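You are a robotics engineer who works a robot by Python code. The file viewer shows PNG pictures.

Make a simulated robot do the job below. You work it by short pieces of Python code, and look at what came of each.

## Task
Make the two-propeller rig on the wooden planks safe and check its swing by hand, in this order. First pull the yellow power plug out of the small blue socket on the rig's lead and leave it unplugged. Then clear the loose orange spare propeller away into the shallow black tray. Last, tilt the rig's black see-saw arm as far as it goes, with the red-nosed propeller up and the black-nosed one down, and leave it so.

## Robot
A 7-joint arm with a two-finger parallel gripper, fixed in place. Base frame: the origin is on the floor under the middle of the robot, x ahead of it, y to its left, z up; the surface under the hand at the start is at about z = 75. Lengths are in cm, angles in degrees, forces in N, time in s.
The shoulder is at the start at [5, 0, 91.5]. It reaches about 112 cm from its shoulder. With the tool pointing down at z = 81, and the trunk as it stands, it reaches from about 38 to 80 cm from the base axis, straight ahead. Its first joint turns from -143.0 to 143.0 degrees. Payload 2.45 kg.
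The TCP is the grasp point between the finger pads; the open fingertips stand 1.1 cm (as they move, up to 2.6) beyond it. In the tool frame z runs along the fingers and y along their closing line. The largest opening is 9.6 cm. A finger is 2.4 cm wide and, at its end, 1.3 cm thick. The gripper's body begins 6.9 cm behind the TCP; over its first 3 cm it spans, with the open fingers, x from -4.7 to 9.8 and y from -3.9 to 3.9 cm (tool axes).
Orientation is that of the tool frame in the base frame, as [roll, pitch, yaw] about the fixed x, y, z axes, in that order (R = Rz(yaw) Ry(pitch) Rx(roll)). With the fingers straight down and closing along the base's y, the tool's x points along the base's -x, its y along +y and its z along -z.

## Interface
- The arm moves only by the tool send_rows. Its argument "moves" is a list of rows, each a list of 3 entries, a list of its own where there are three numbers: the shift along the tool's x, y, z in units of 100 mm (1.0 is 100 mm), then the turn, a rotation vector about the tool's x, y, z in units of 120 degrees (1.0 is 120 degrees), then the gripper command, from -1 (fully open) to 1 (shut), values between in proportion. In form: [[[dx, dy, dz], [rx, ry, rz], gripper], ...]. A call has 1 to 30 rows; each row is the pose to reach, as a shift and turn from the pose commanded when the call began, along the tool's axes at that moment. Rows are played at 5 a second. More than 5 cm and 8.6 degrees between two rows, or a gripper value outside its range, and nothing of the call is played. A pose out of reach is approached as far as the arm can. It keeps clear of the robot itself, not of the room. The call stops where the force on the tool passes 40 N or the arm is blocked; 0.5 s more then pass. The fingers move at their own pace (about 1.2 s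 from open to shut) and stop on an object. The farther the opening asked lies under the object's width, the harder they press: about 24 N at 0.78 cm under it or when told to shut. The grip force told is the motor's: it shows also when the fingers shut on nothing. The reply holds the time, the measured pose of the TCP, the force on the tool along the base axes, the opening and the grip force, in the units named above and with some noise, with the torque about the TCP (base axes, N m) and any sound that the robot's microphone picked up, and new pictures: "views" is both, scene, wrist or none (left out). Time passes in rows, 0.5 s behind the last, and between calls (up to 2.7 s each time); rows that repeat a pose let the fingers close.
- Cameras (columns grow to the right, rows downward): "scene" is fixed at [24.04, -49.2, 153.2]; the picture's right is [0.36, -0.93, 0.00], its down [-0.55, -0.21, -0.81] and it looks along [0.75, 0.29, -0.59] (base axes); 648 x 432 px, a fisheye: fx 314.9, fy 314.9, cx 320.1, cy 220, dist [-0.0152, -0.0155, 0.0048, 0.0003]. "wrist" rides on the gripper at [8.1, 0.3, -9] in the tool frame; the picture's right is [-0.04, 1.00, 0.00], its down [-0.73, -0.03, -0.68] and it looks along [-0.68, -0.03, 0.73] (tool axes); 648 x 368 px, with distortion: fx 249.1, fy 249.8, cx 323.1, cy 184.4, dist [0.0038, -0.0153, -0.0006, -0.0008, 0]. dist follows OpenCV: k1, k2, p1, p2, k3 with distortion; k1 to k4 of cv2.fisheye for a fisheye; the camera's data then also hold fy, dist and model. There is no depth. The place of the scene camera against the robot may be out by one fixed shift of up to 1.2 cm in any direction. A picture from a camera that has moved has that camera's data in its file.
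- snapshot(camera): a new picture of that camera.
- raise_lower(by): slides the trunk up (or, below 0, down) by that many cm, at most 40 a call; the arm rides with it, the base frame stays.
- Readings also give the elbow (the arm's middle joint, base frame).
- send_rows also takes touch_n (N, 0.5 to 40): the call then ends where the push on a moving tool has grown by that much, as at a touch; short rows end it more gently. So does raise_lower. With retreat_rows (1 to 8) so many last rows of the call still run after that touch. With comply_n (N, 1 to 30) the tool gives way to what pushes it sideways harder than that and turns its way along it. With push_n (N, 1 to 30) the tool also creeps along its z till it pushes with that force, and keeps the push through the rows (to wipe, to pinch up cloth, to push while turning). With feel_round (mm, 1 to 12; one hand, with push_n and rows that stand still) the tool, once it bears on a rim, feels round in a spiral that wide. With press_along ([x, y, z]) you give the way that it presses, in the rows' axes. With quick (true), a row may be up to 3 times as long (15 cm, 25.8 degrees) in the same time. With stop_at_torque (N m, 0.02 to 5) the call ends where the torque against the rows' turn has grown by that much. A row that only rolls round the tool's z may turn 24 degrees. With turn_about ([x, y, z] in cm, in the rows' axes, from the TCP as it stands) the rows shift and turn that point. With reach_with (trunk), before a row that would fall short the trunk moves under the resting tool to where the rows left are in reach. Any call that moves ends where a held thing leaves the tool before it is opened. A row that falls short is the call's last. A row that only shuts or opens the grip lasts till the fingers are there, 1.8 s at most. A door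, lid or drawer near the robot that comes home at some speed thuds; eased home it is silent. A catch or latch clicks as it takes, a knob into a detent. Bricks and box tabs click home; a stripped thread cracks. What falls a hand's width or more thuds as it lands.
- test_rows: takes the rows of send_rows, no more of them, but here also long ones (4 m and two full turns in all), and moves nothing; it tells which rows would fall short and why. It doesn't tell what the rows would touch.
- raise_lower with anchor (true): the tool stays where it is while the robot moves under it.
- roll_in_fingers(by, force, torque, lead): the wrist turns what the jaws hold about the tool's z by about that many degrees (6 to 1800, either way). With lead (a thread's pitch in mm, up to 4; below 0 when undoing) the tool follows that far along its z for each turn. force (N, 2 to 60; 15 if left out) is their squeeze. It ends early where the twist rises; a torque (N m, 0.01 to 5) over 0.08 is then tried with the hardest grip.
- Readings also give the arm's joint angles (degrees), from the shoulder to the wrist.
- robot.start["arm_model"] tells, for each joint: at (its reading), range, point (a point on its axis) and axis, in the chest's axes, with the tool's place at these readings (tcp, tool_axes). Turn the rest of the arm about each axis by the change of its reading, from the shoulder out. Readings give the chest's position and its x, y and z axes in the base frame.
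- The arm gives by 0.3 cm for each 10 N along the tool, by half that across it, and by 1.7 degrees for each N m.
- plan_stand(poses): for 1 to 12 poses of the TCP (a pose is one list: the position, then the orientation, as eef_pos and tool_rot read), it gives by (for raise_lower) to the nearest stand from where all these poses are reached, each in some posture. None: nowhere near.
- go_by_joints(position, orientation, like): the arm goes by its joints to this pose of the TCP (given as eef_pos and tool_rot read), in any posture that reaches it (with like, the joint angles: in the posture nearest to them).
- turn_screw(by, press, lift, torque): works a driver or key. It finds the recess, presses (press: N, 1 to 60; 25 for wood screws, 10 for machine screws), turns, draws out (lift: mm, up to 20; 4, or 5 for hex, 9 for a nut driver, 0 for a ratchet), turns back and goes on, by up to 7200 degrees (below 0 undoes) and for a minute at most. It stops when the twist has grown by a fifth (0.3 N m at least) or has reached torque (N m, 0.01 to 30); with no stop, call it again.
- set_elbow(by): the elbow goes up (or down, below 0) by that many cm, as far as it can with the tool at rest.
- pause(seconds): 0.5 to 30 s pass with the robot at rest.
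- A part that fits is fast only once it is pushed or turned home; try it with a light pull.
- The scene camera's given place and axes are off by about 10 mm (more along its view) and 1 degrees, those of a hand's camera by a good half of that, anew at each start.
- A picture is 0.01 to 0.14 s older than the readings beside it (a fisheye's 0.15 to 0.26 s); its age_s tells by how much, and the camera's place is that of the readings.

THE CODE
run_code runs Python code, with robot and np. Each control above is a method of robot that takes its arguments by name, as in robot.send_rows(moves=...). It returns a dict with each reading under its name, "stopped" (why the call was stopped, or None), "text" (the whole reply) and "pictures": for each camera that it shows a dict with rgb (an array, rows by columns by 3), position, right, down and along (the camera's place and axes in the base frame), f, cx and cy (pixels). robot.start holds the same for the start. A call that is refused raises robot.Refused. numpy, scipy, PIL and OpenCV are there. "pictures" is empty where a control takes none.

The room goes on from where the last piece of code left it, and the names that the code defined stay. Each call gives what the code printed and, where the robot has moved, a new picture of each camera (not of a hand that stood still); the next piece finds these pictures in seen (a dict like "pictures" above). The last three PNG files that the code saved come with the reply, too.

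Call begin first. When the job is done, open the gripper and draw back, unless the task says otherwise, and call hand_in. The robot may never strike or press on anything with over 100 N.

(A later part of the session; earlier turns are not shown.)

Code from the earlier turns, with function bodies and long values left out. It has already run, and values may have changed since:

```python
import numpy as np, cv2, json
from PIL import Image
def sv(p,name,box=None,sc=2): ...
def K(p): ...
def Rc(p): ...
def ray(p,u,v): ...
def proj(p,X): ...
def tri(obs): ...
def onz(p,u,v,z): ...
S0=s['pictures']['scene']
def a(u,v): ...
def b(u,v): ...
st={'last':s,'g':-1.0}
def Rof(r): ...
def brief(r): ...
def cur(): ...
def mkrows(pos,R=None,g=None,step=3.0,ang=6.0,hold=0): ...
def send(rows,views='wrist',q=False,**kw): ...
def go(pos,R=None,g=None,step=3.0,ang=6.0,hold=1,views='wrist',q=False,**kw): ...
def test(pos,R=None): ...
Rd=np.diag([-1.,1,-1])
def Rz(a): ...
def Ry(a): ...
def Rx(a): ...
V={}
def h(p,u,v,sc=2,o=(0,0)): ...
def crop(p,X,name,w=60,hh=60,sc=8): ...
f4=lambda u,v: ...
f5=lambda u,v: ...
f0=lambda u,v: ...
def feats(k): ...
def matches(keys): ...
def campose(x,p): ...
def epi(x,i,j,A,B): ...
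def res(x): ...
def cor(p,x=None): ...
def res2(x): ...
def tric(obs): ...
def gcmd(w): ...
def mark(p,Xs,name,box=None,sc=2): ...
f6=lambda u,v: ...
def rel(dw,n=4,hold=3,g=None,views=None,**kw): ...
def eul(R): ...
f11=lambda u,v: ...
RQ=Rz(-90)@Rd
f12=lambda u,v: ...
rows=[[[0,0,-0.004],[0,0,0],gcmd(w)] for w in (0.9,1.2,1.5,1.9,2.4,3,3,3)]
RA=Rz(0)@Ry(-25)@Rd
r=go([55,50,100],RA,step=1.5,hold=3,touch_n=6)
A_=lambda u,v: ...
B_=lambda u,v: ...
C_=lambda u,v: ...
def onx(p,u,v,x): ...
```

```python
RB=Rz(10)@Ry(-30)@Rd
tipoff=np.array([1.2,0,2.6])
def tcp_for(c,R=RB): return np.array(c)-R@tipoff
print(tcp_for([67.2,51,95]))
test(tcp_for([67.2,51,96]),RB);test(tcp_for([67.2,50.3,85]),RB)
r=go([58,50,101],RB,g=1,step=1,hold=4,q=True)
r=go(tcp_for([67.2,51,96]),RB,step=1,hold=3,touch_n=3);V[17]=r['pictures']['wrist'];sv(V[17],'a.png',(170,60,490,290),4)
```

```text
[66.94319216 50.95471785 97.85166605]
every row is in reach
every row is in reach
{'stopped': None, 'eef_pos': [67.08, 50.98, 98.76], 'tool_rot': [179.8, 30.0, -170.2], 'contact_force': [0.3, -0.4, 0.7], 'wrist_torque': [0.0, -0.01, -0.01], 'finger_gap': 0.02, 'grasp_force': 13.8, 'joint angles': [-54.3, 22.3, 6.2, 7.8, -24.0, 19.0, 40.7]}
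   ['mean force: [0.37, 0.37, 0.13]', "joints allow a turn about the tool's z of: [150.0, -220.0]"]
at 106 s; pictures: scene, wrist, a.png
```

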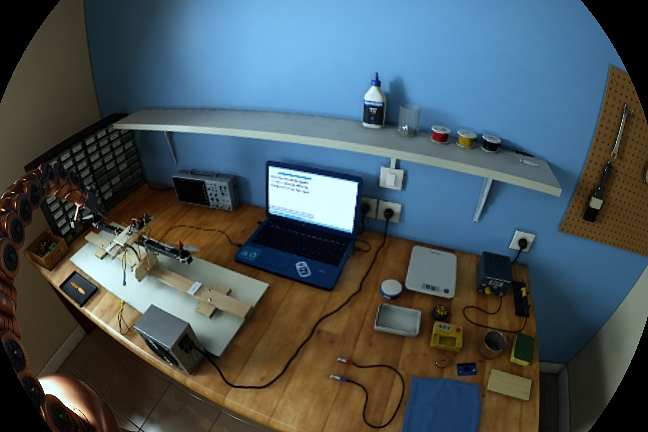

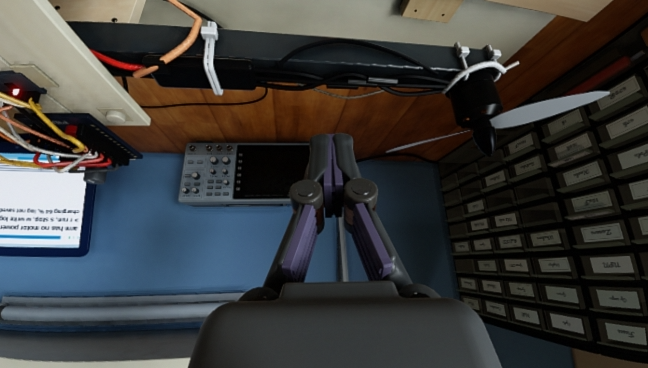

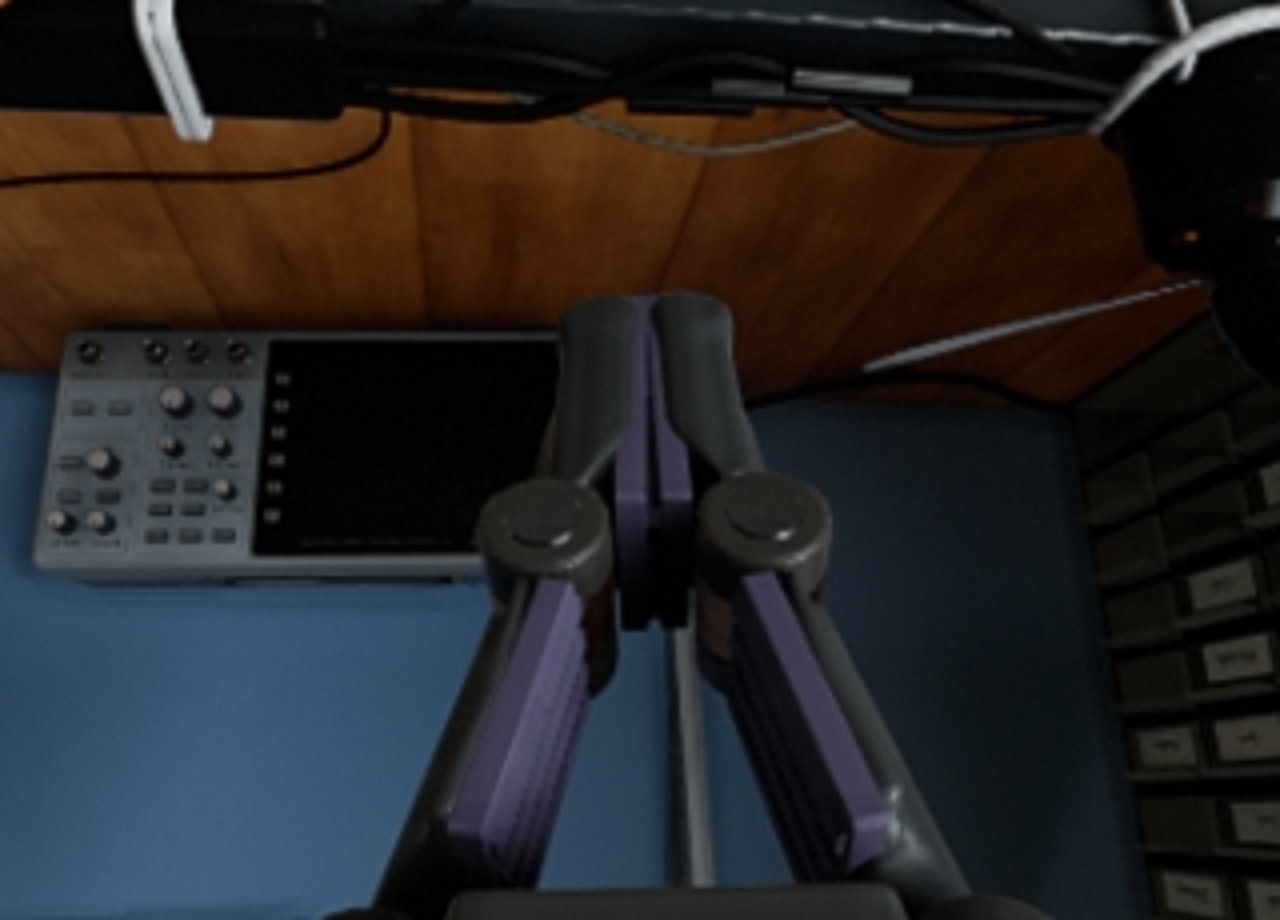

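```python
D_=lambda u,v:h(V[17],u,v,4,(170,60))
for x in (65.5,66,66.5,67): print(x,onx(*D_(700,14),x),onx(*A_(700,230),x),onx(*C_(700,381),x))
print(tric([D_(198,138),A_(444,312),B_(486,429),C_(546,428)]),tric([D_(865,368),A_(845,403),B_(810,512)]))
r=go(tcp_for([67.2,51,92.9]),RB,step=.4,hold=3,touch_n=2.5);V[18]=r['pictures']['wrist'];sv(V[18],'a.png',(170,40,490,270),4)
```

```text
65.5 [65.5  51.87 92.69] [65.5  51.6  92.42] [65.5  51.54 93.05]
66 [66.   52.01 92.21] [66.   51.64 92.13] [66.   51.58 92.52]
66.5 [66.5  52.15 91.73] [66.5  51.68 91.83] [66.5  51.63 91.99]
67 [67.   52.29 91.25] [67.   51.72 91.54] [67.   51.68 91.45]
(array([68.18, 44.46, 93.12]), [0.19, 0.05, 0.16, 0.09]) (array([70.19, 55.83, 95.64]), [0.1, 0.04, 0.07])
{'stopped': None, 'eef_pos': [66.92, 50.89, 95.8], 'tool_rot': [-179.6, 30.2, -169.9], 'contact_force': [-1.3, 0.0, 0.0], 'wrist_torque': [-0.02, 0.01, 0.02], 'finger_gap': 0.02, 'grasp_force': 13.7, 'joint angles': [-54.2, 22.8, 6.2, 8.5, -25.5, 17.8, 42.8]}
   ['mean force: [0.0, 0.13, -0.12]', "joints allow a turn about the tool's z of: [150.0, -220.0]"]
at 109 s; pictures: scene, wrist, a.png
```

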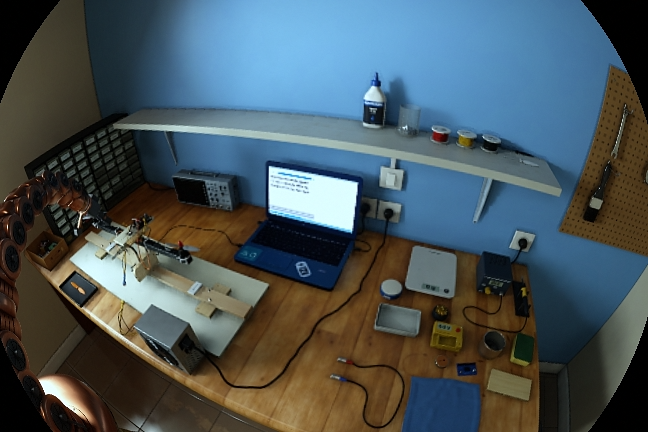

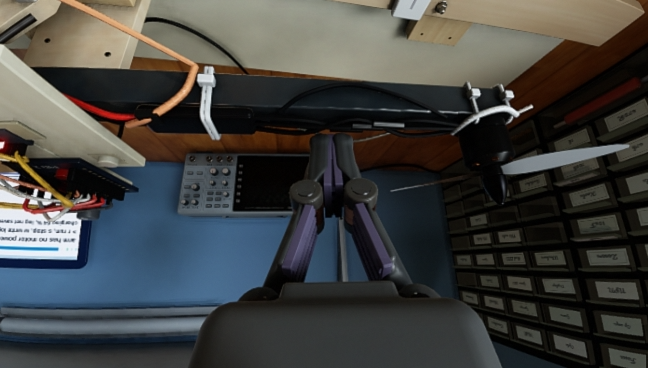

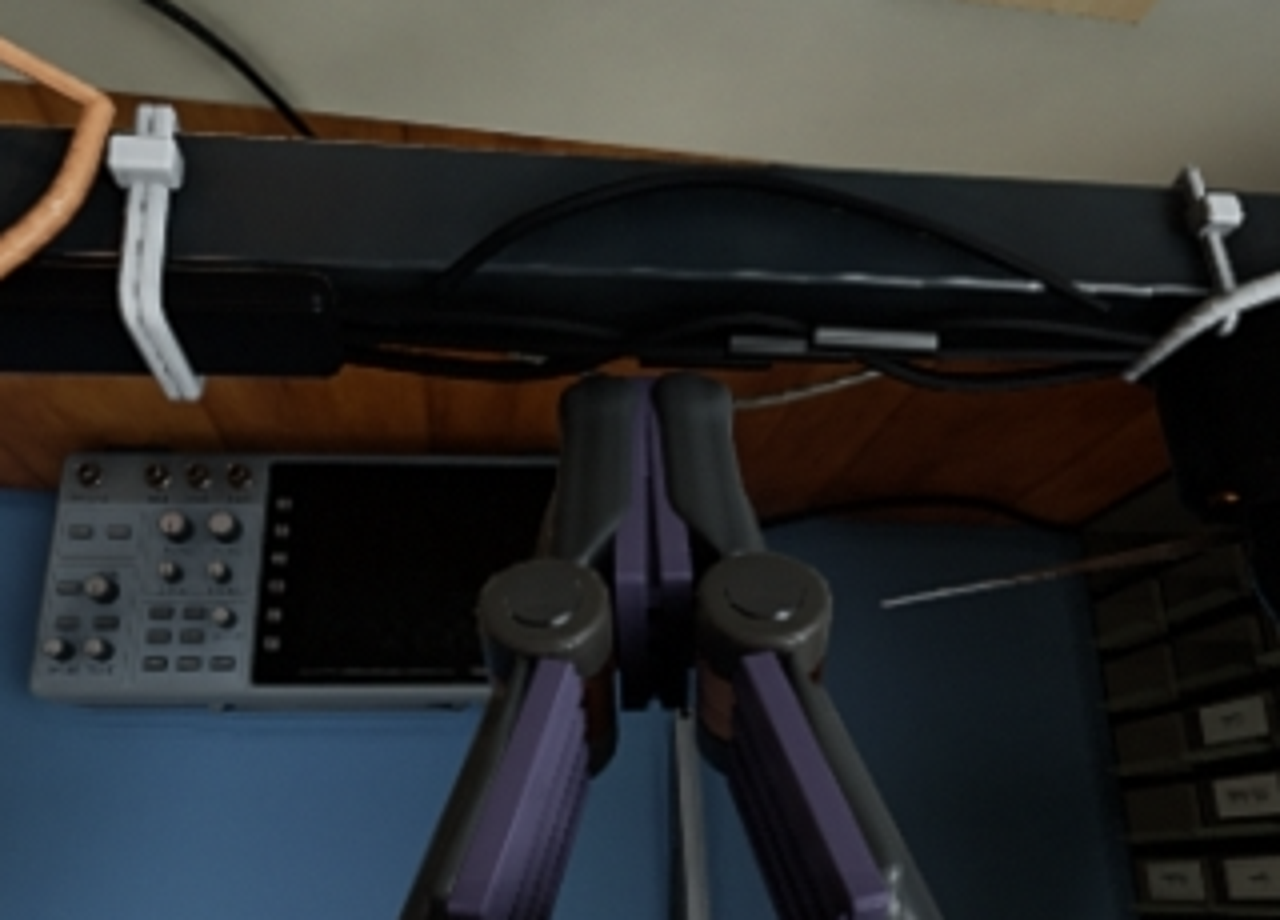

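```python
r=go(tcp_for([67.1,50.9,90.4]),RB,step=.25,hold=4,touch_n=4);V[19]=r['pictures']['wrist'];sv(V[19],'a.png',(170,40,490,270),4)
```

```text
{'stopped': None, 'eef_pos': [66.79, 50.96, 93.27], 'tool_rot': [179.8, 30.1, -170.2], 'contact_force': [0.1, -0.2, -0.3], 'wrist_torque': [0.02, 0.02, -0.03], 'finger_gap': 0.02, 'grasp_force': 14.1, 'joint angles': [-54.1, 23.2, 6.3, 9.0, -25.8, 16.7, 44.1]}
   ['mean force: [0.16, 0.2, -0.02]', "joints allow a turn about the tool's z of: [150.0, -220.0]"]
at 112 s; pictures: scene, wrist, a.png
```

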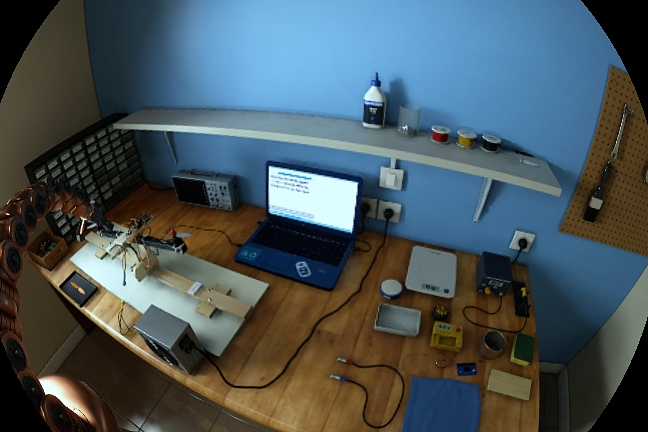

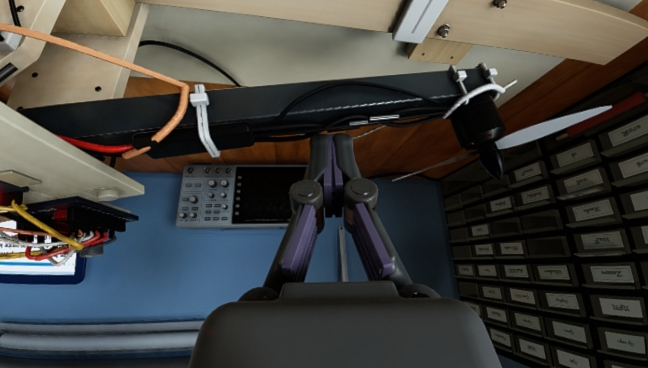

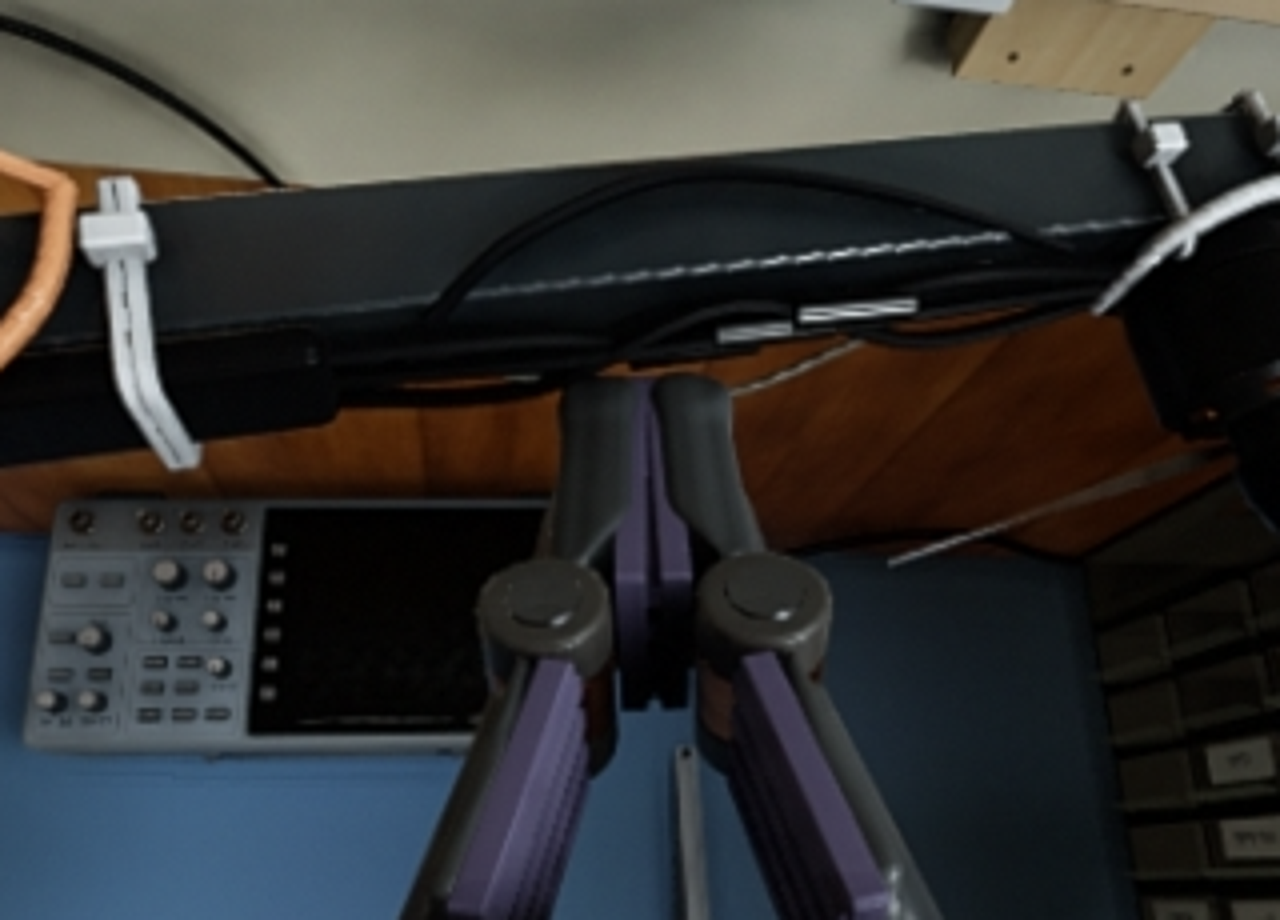

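```python
r=go(tcp_for([67.1,50.6,88.0]),RB,step=.2,hold=4,touch_n=3);V[20]=r['pictures']['wrist'];sv(V[20],'a.png',(170,0,560,230),3.3)
```

```text
{'stopped': None, 'eef_pos': [66.96, 50.7, 90.87], 'tool_rot': [179.9, 30.1, -169.8], 'contact_force': [-0.8, 0.9, 0.9], 'wrist_torque': [0.03, -0.01, 0.02], 'finger_gap': 0.02, 'grasp_force': 13.9, 'joint angles': [-53.8, 23.7, 6.4, 9.5, -26.3, 15.5, 44.7]}
   ['mean force: [0.23, 0.1, -0.04]', "joints allow a turn about the tool's z of: [150.0, -220.0]"]
at 116 s; pictures: scene, wrist, a.png
```

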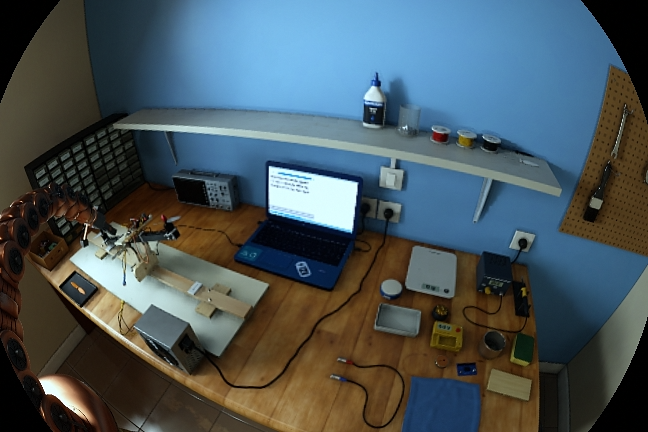

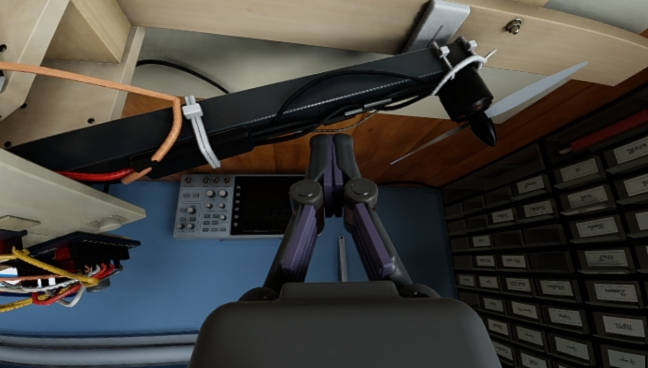

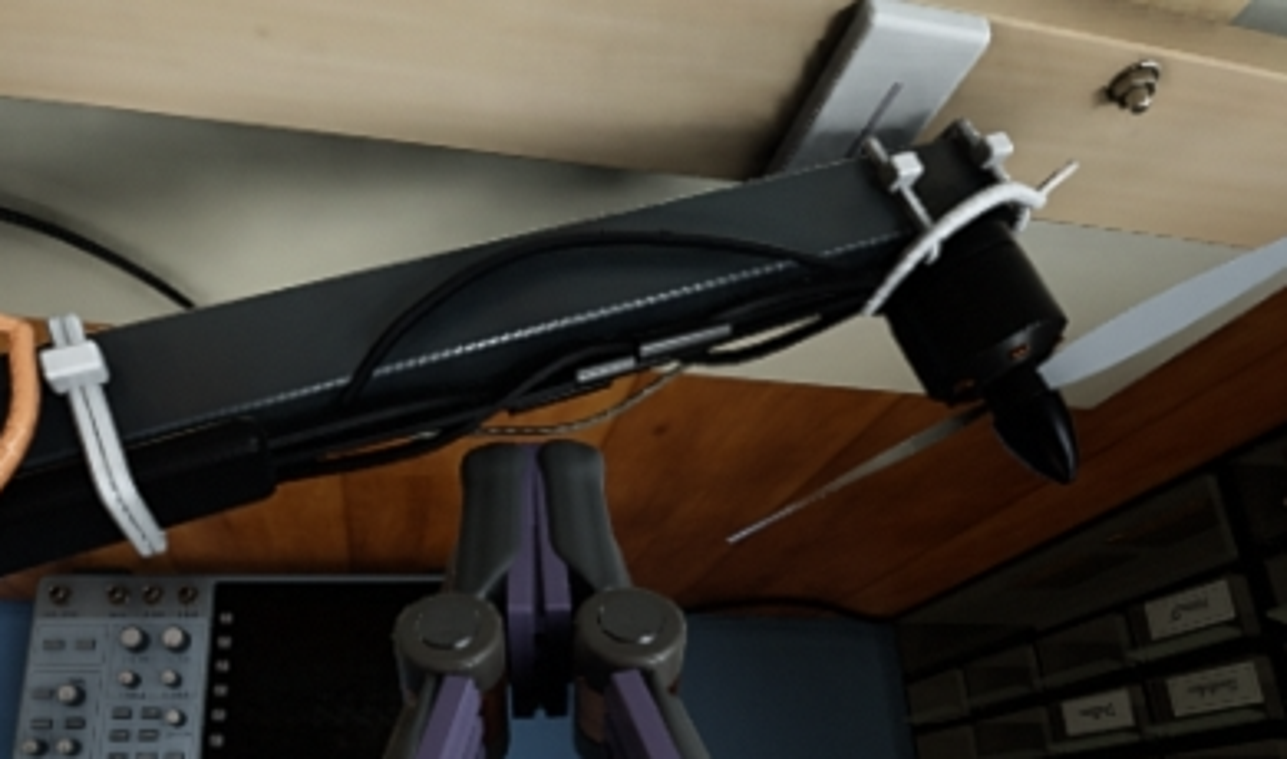

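```python
E_=lambda u,v:h(V[20],u,v,3.3,(170,0))
def ang_from(P): return np.degrees(np.arctan2(92.0-P[2],P[1]-34.9))
P=onx(*E_(1073,482),67.6);print(P,ang_from(P),'start',ang_from([67.67,61.46,96.67]))
P=onx(*E_(905,170),66.4);print(P,ang_from(P),'start',ang_from([66.76,60.14,89.73]))
r=go(tcp_for([67.1,50.1,85.3]),RB,step=.11,hold=3,touch_n=2.5);V[21]=r['pictures']['wrist'];sv(V[21],'a.png',(170,0,560,230),3.3)
```

```text
[67.6  61.93 88.15] 8.106360190586646 start -9.972287635717372
[66.4  58.56 81.87] 23.178128780086574 start 5.139161658724102
{'stopped': "stopped in row 9: the force on the tool changed by as much as was asked; the commanded pose now lies on the row's line, as far along as the tool got", 'eef_pos': [66.65, 50.44, 90.16], 'tool_rot': [179.9, 30.1, -169.8], 'contact_force': [-0.8, -0.2, 1.8], 'wrist_torque': [0.0, 0.02, -0.04], 'finger_gap': 0.02, 'grasp_force': 14.0, 'joint angles': [-53.8, 23.7, 6.4, 9.8, -26.8, 15.2, 45.4]}
   ["joints allow a turn about the tool's z of: [150.0, -220.0]", "stopped in row 9: the force on the tool changed by as much as was asked; the commanded pose now lies on the row's line, as far along as the tool got"]
at 118 s; pictures: scene, wrist, a.png
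```

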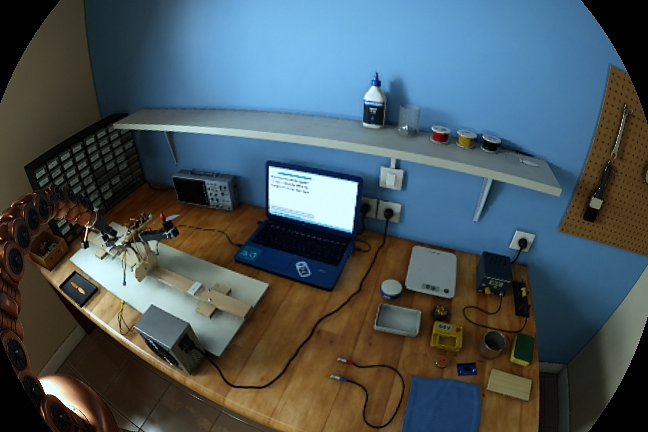

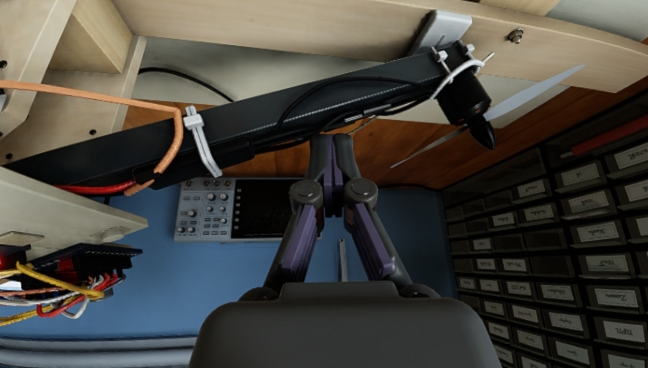

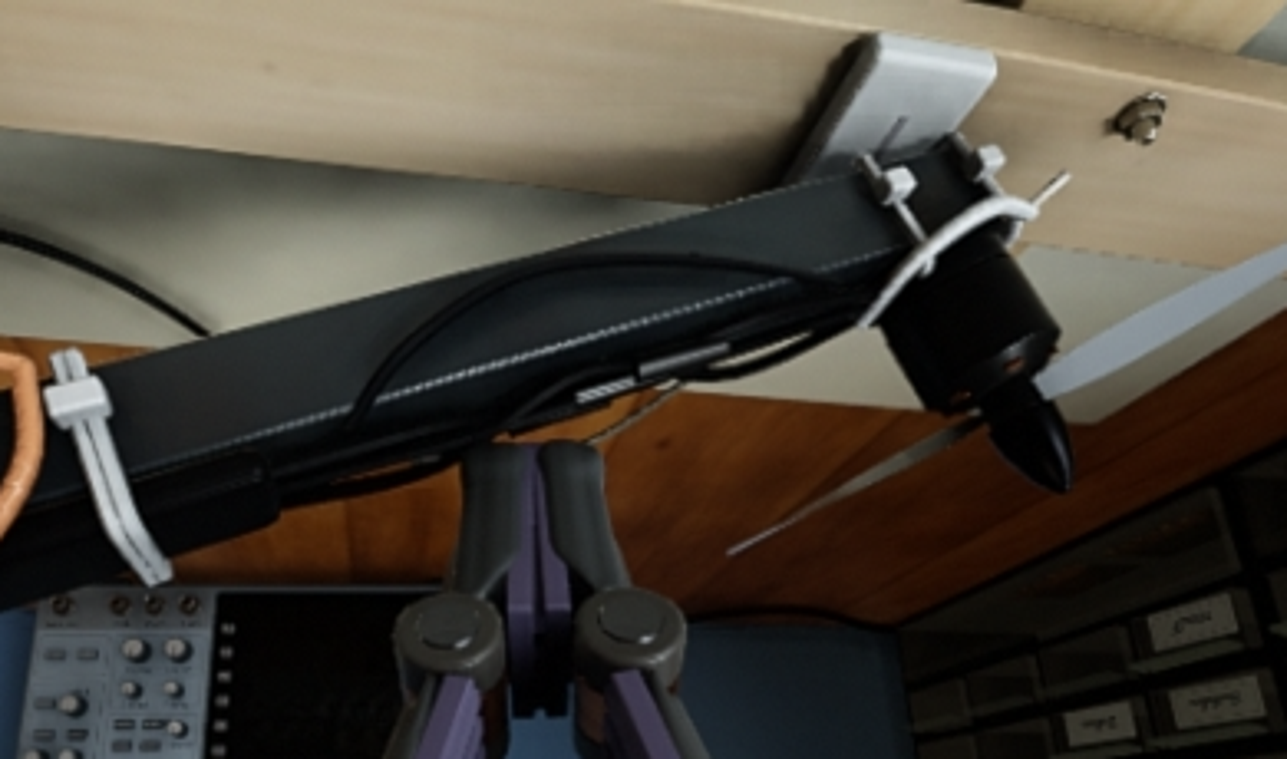

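```python
def nose(p,u,v): 
    P=onx(*h(p,u,v,3.3,(170,0)),67.6);return P,round(ang_from(P)+9.97+2.7,2)
print(nose(V[21],1066,492))
r=rel([0,-0.1,-0.5],n=8,hold=4,touch_n=4,views='wrist');V[22]=r['pictures']['wrist'];sv(V[22],'a.png',(170,0,560,230),3.3)
r=robot.pause(seconds=1);st['last']=r;brief(r)
```

```text
(array([67.6 , 61.73, 87.69]), np.float64(21.8))
{'stopped': "stopped in row 5: the force on the tool changed by as much as was asked; the commanded pose now lies on the row's line, as far along as the tool got", 'eef_pos': [66.81, 50.43, 90.21], 'tool_rot': [179.9, 30.1, -169.8], 'contact_force': [0.2, 1.2, 1.3], 'wrist_torque': [-0.01, -0.01, 0.0], 'finger_gap': 0.02, 'grasp_force': 14.1, 'joint angles': [-53.7, 23.7, 6.4, 9.8, -26.7, 15.2, 45.3]}
   ["joints allow a turn about the tool's z of: [150.0, -220.0]", "stopped in row 5: the force on the tool changed by as much as was asked; the commanded pose now lies on the row's line, as far along as the tool got"]
{'stopped': None, 'eef_pos': [66.81, 50.41, 90.21], 'tool_rot': [179.8, 30.1, -169.8], 'contact_force': [-0.7, 2.2, 1.5], 'wrist_torque': [0.03, 0.01, -0.03], 'finger_gap': 0.02, 'grasp_force': 14.4, 'joint angles': [-53.7, 23.7, 6.4, 9.8, -26.6, 15.1, 45.2]}
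   ['mean force: [0.03, 1.48, 1.51]']
at 120 s; pictures: scene, wrist, a.png
```

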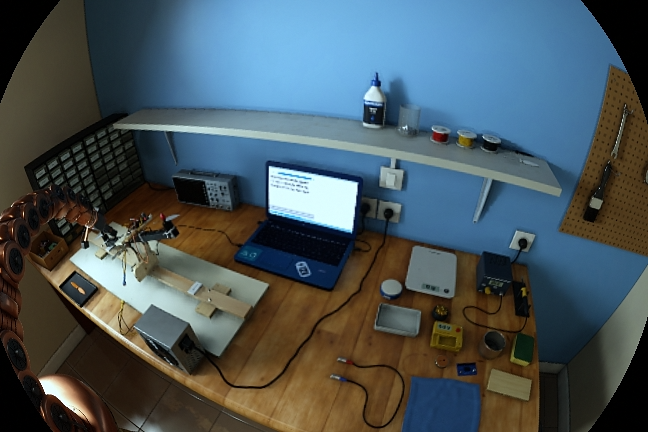

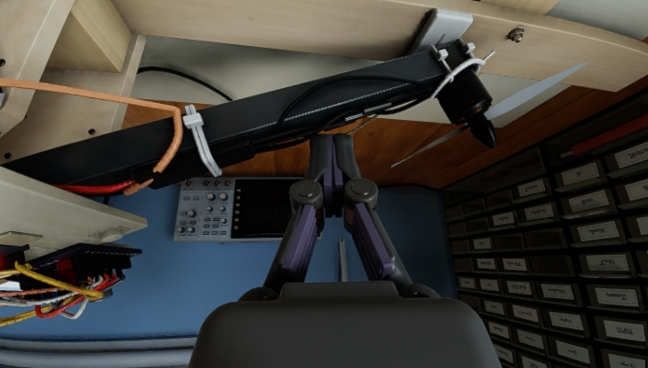

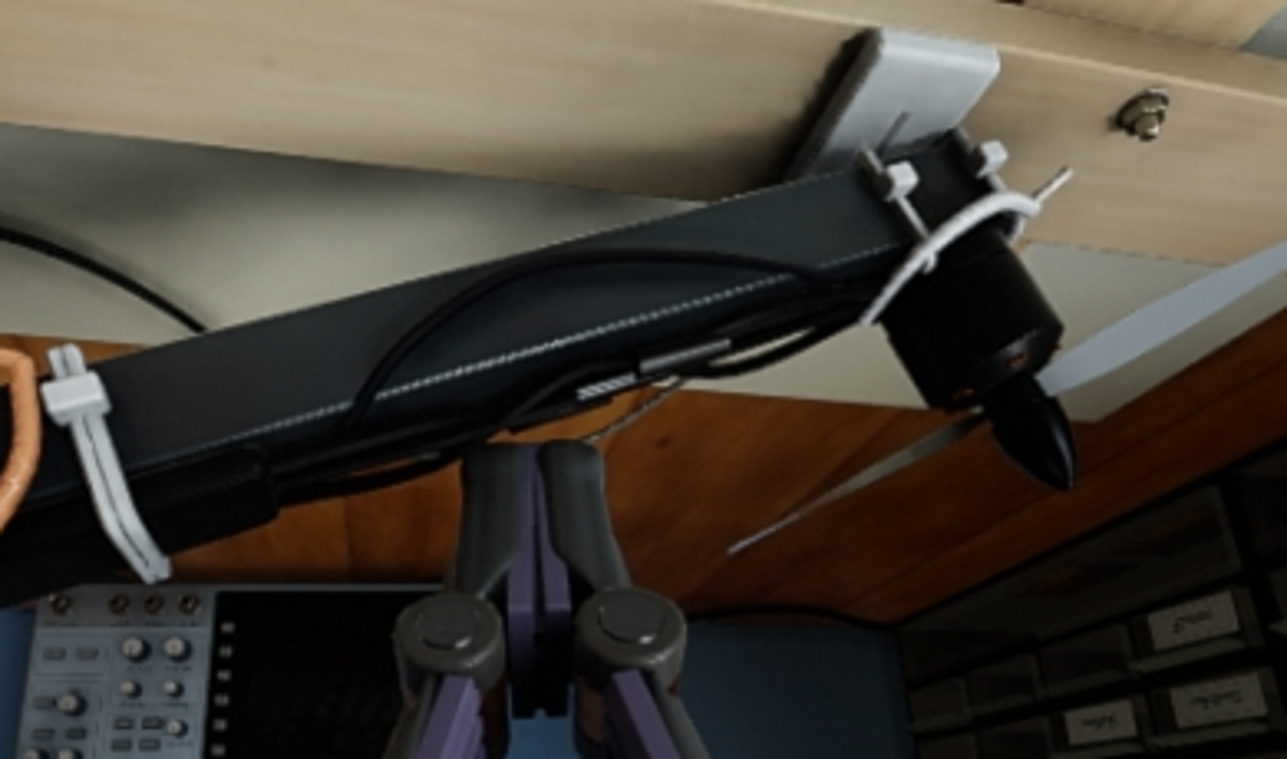

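```python
print(nose(V[22],1068,490))
r=rel([0,0.15,0.6],n=8,hold=2,q=True)
r=rel([0,0.2,3.0],n=8,hold=3,views='wrist');V[23]=r['pictures']['wrist'];sv(V[23],'a.png',(170,0,560,230),3.3)
r=go([58,50,101],RB,step=1,hold=2,q=True,touch_n=4);print(r['stopped'])
r=go([48.66,49.93,103],Rz(0)@Ry(-15)@Rd,g=-1,step=1.5,hold=3,touch_n=6);V[24]=r['pictures']['wrist'];sv(V[24],'b.png',None,2)
```

```text
(array([67.6 , 61.77, 87.78]), np.float64(21.6))
{'stopped': None, 'eef_pos': [66.83, 50.71, 93.67], 'tool_rot': [179.9, 30.1, -169.8], 'contact_force': [0.1, 0.3, -0.1], 'wrist_torque': [-0.01, -0.02, -0.01], 'finger_gap': 0.02, 'grasp_force': 13.5, 'joint angles': [-53.3, 23.0, 5.8, 9.2, -25.4, 16.6, 43.6]}
   ['mean force: [-0.08, 0.06, 0.08]', "joints allow a turn about the tool's z of: [150.0, -220.0]"]
None
{'stopped': None, 'eef_pos': [48.79, 49.79, 103.25], 'tool_rot': [-179.6, 15.0, 180.0], 'contact_force': [0.5, -0.5, -0.4], 'wrist_torque': [0.02, 0.01, -0.04], 'finger_gap': 9.62, 'grasp_force': 0.0, 'joint angles': [-59.7, 15.9, 4.3, 13.9, -19.2, 22.8, 58.9]}
   ['mean force: [-0.05, -0.1, -0.06]', "joints allow a turn about the tool's z of: [110.0, -230.0]"]
at 134 s; pictures: scene, wrist, a.png, b.png
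```

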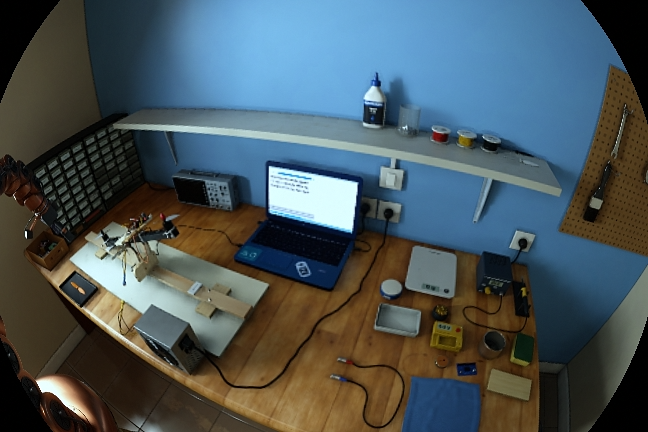

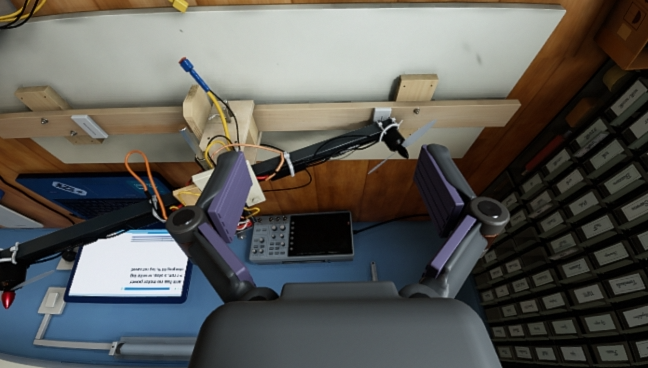

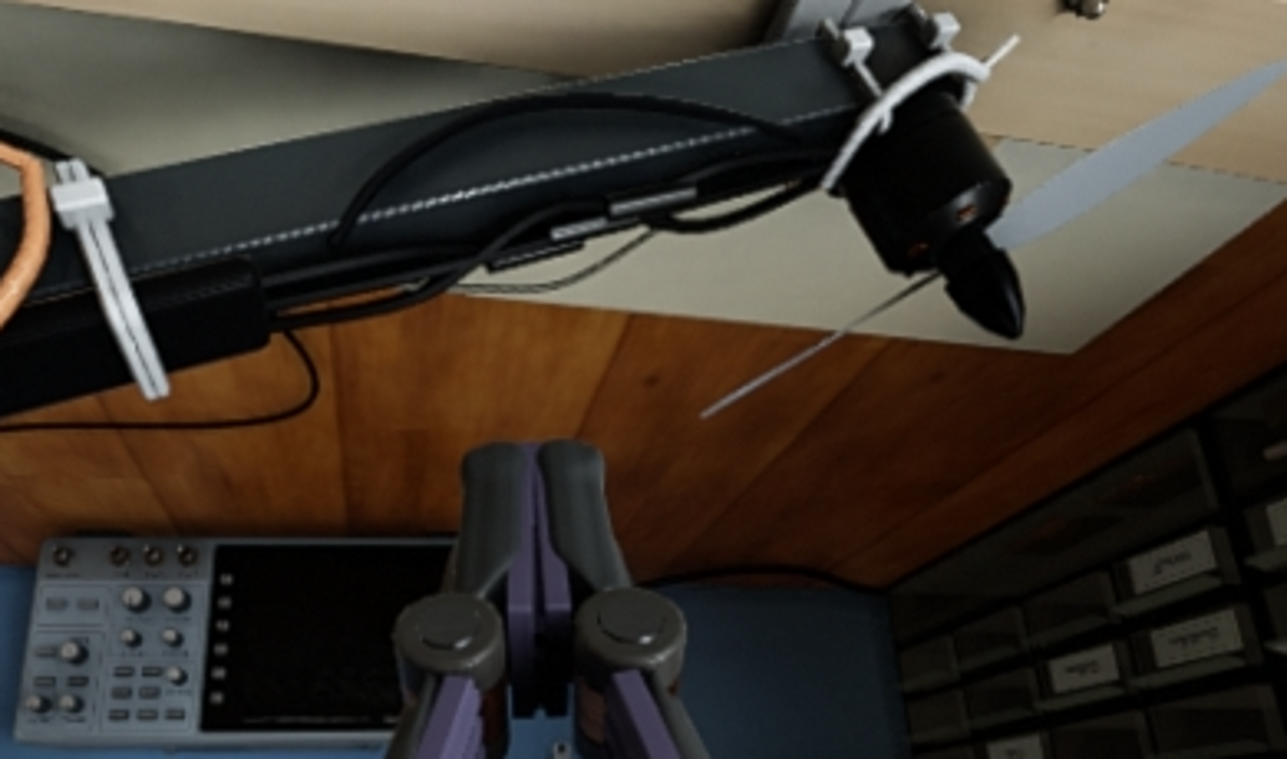

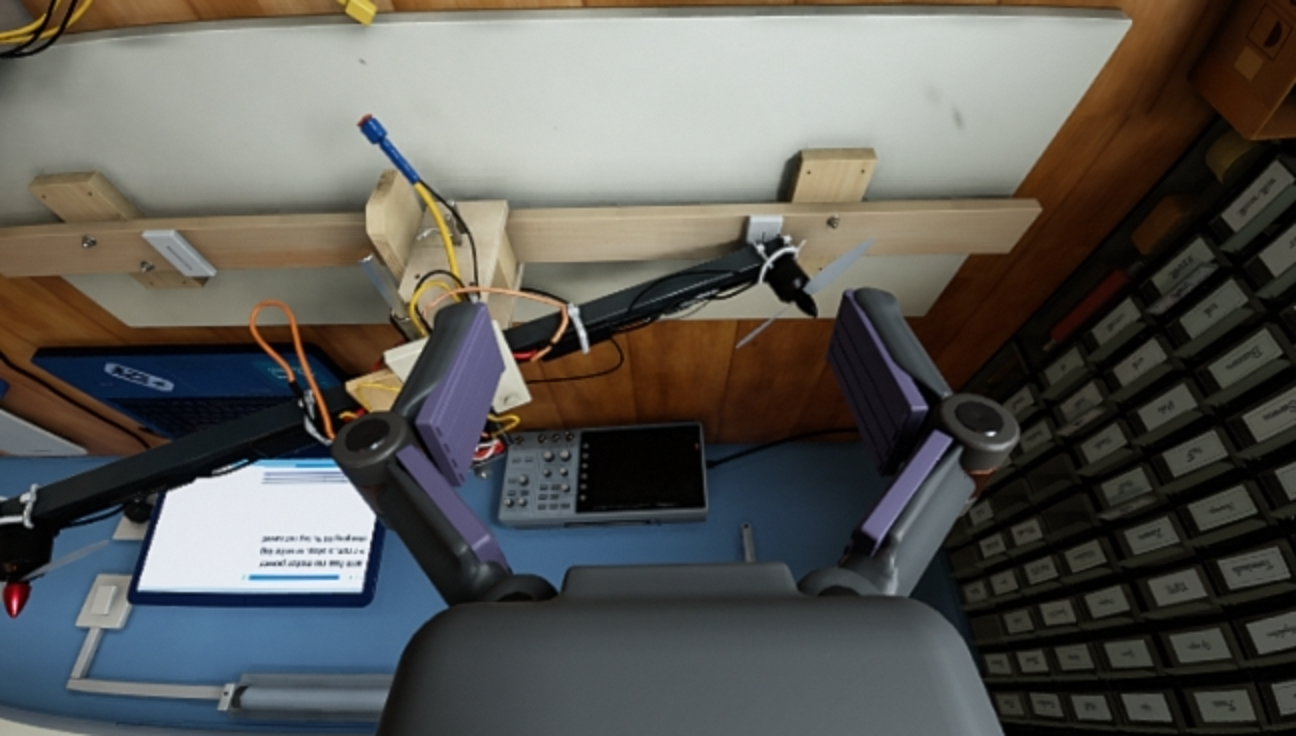

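```python
print(nose(V[23],1020,337))
print(tric([h(V[23],1020,337,3.3,(170,0)),h(V[24],815,316)]),tric([h(V[22],1068,490,3.3,(170,0)),h(V[21],1066,492,3.3,(170,0)),h(V[24],815,316)]))
Sa=seen['scene']
r=go([44,42,110],Rd,step=2,hold=3,touch_n=8);Va=r['pictures']['wrist']
r=robot.pause(seconds=15);st['last']=r
Vb=robot.snapshot(camera='wrist')['pictures']['wrist'];Sb=robot.snapshot(camera='scene')['pictures']['scene']
Pn=onx(*h(V[22],1068,490,3.3,(170,0)),67.6)
mark(Vb,[Pn],'a.png',None,2)
box=(40,190,280,380)
ims=[np.array(Image.fromarray(np.asarray(p['rgb']).astype('uint8')).crop(box).resize((720,570),Image.BICUBIC)) for p in (S0,Sb)]
Image.fromarray(np.hstack(ims)).save('b.png')
df=np.abs(cv2.GaussianBlur(np.asarray(Va['rgb']).astype('float32'),(3,3),0)-cv2.GaussianBlur(np.asarray(Vb['rgb']).astype('float32'),(3,3),0)).max(2)
Image.fromarray(np.clip(df*4,0,255).astype('uint8')).resize((1296,736)).save('c.png')
```

```text
(array([67.6 , 61.78, 87.66]), np.float64(21.84))
(array([67.31, 61.55, 87.75]), [0.11, 0.11]) (array([67.26, 61.47, 87.84]), [0.11, 0.07, 0.15])
{'stopped': None, 'eef_pos': [44.01, 42.18, 109.85], 'tool_rot': [180.0, 0.2, -179.9], 'contact_force': [-0.4, 0.7, 0.2], 'wrist_torque': [-0.02, -0.04, 0.0], 'finger_gap': 9.62, 'grasp_force': 0.1, 'joint angles': [-59.6, 11.9, 9.1, 14.8, -14.8, 27.9, 50.4]}
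   ['mean force: [-0.34, -0.05, 0.0]', "joints allow a turn about the tool's z of: [120.0, -220.0]"]
at 155 s; pictures: scene, wrist, a.png, b.png, c.png
```

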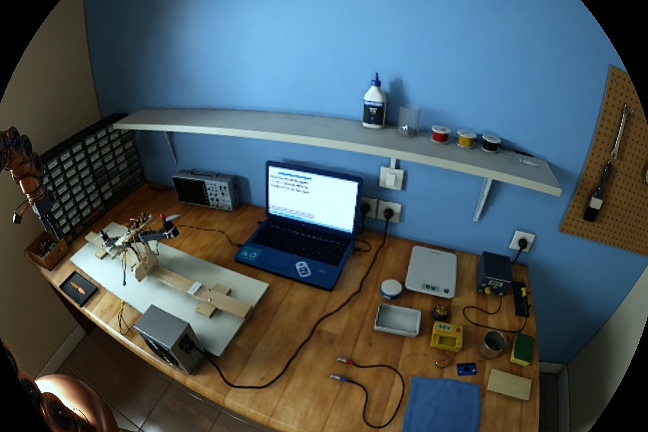

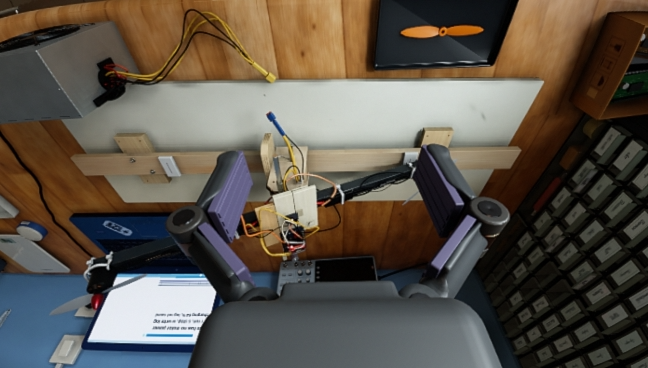

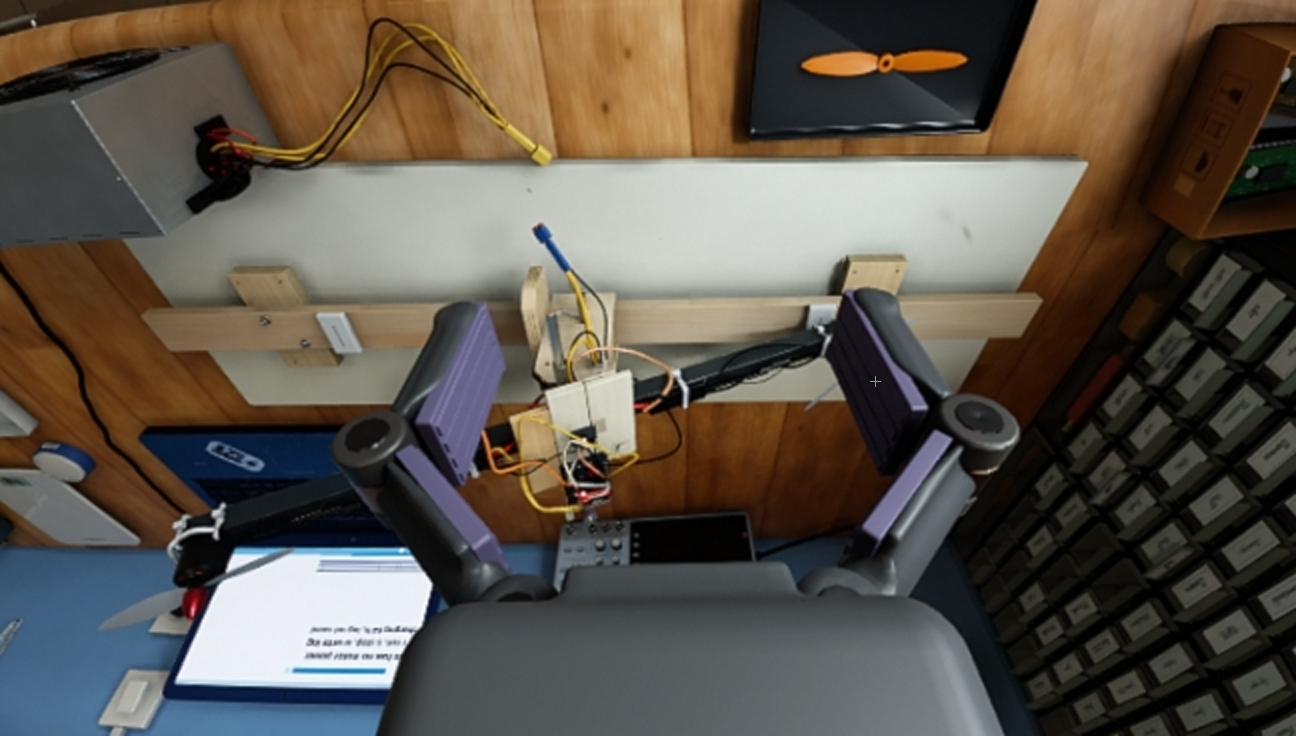

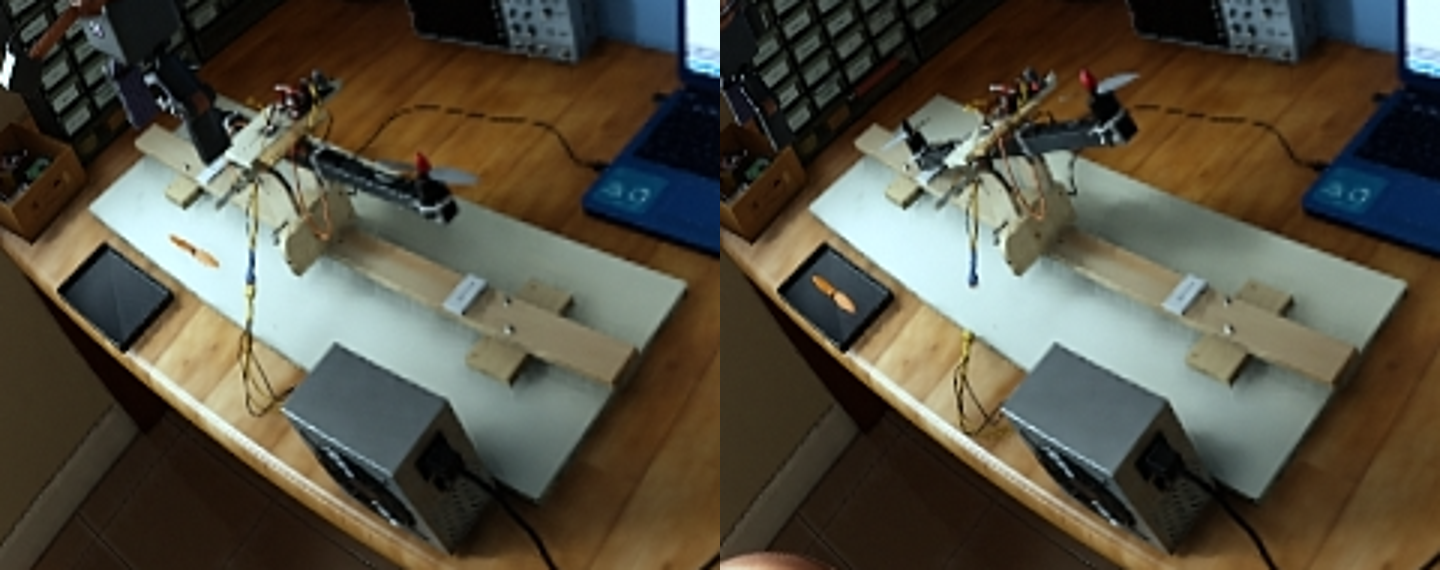

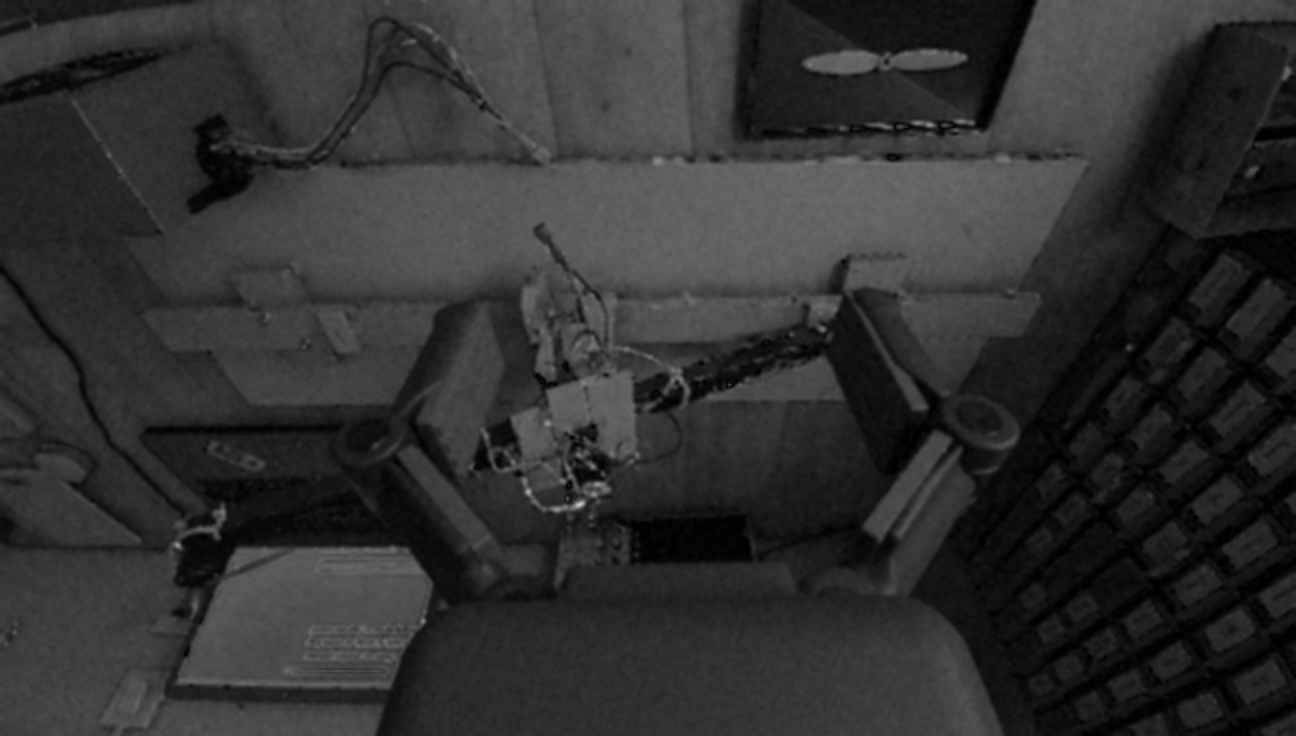

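Request:
hand_in()

```text
Handed in.
```

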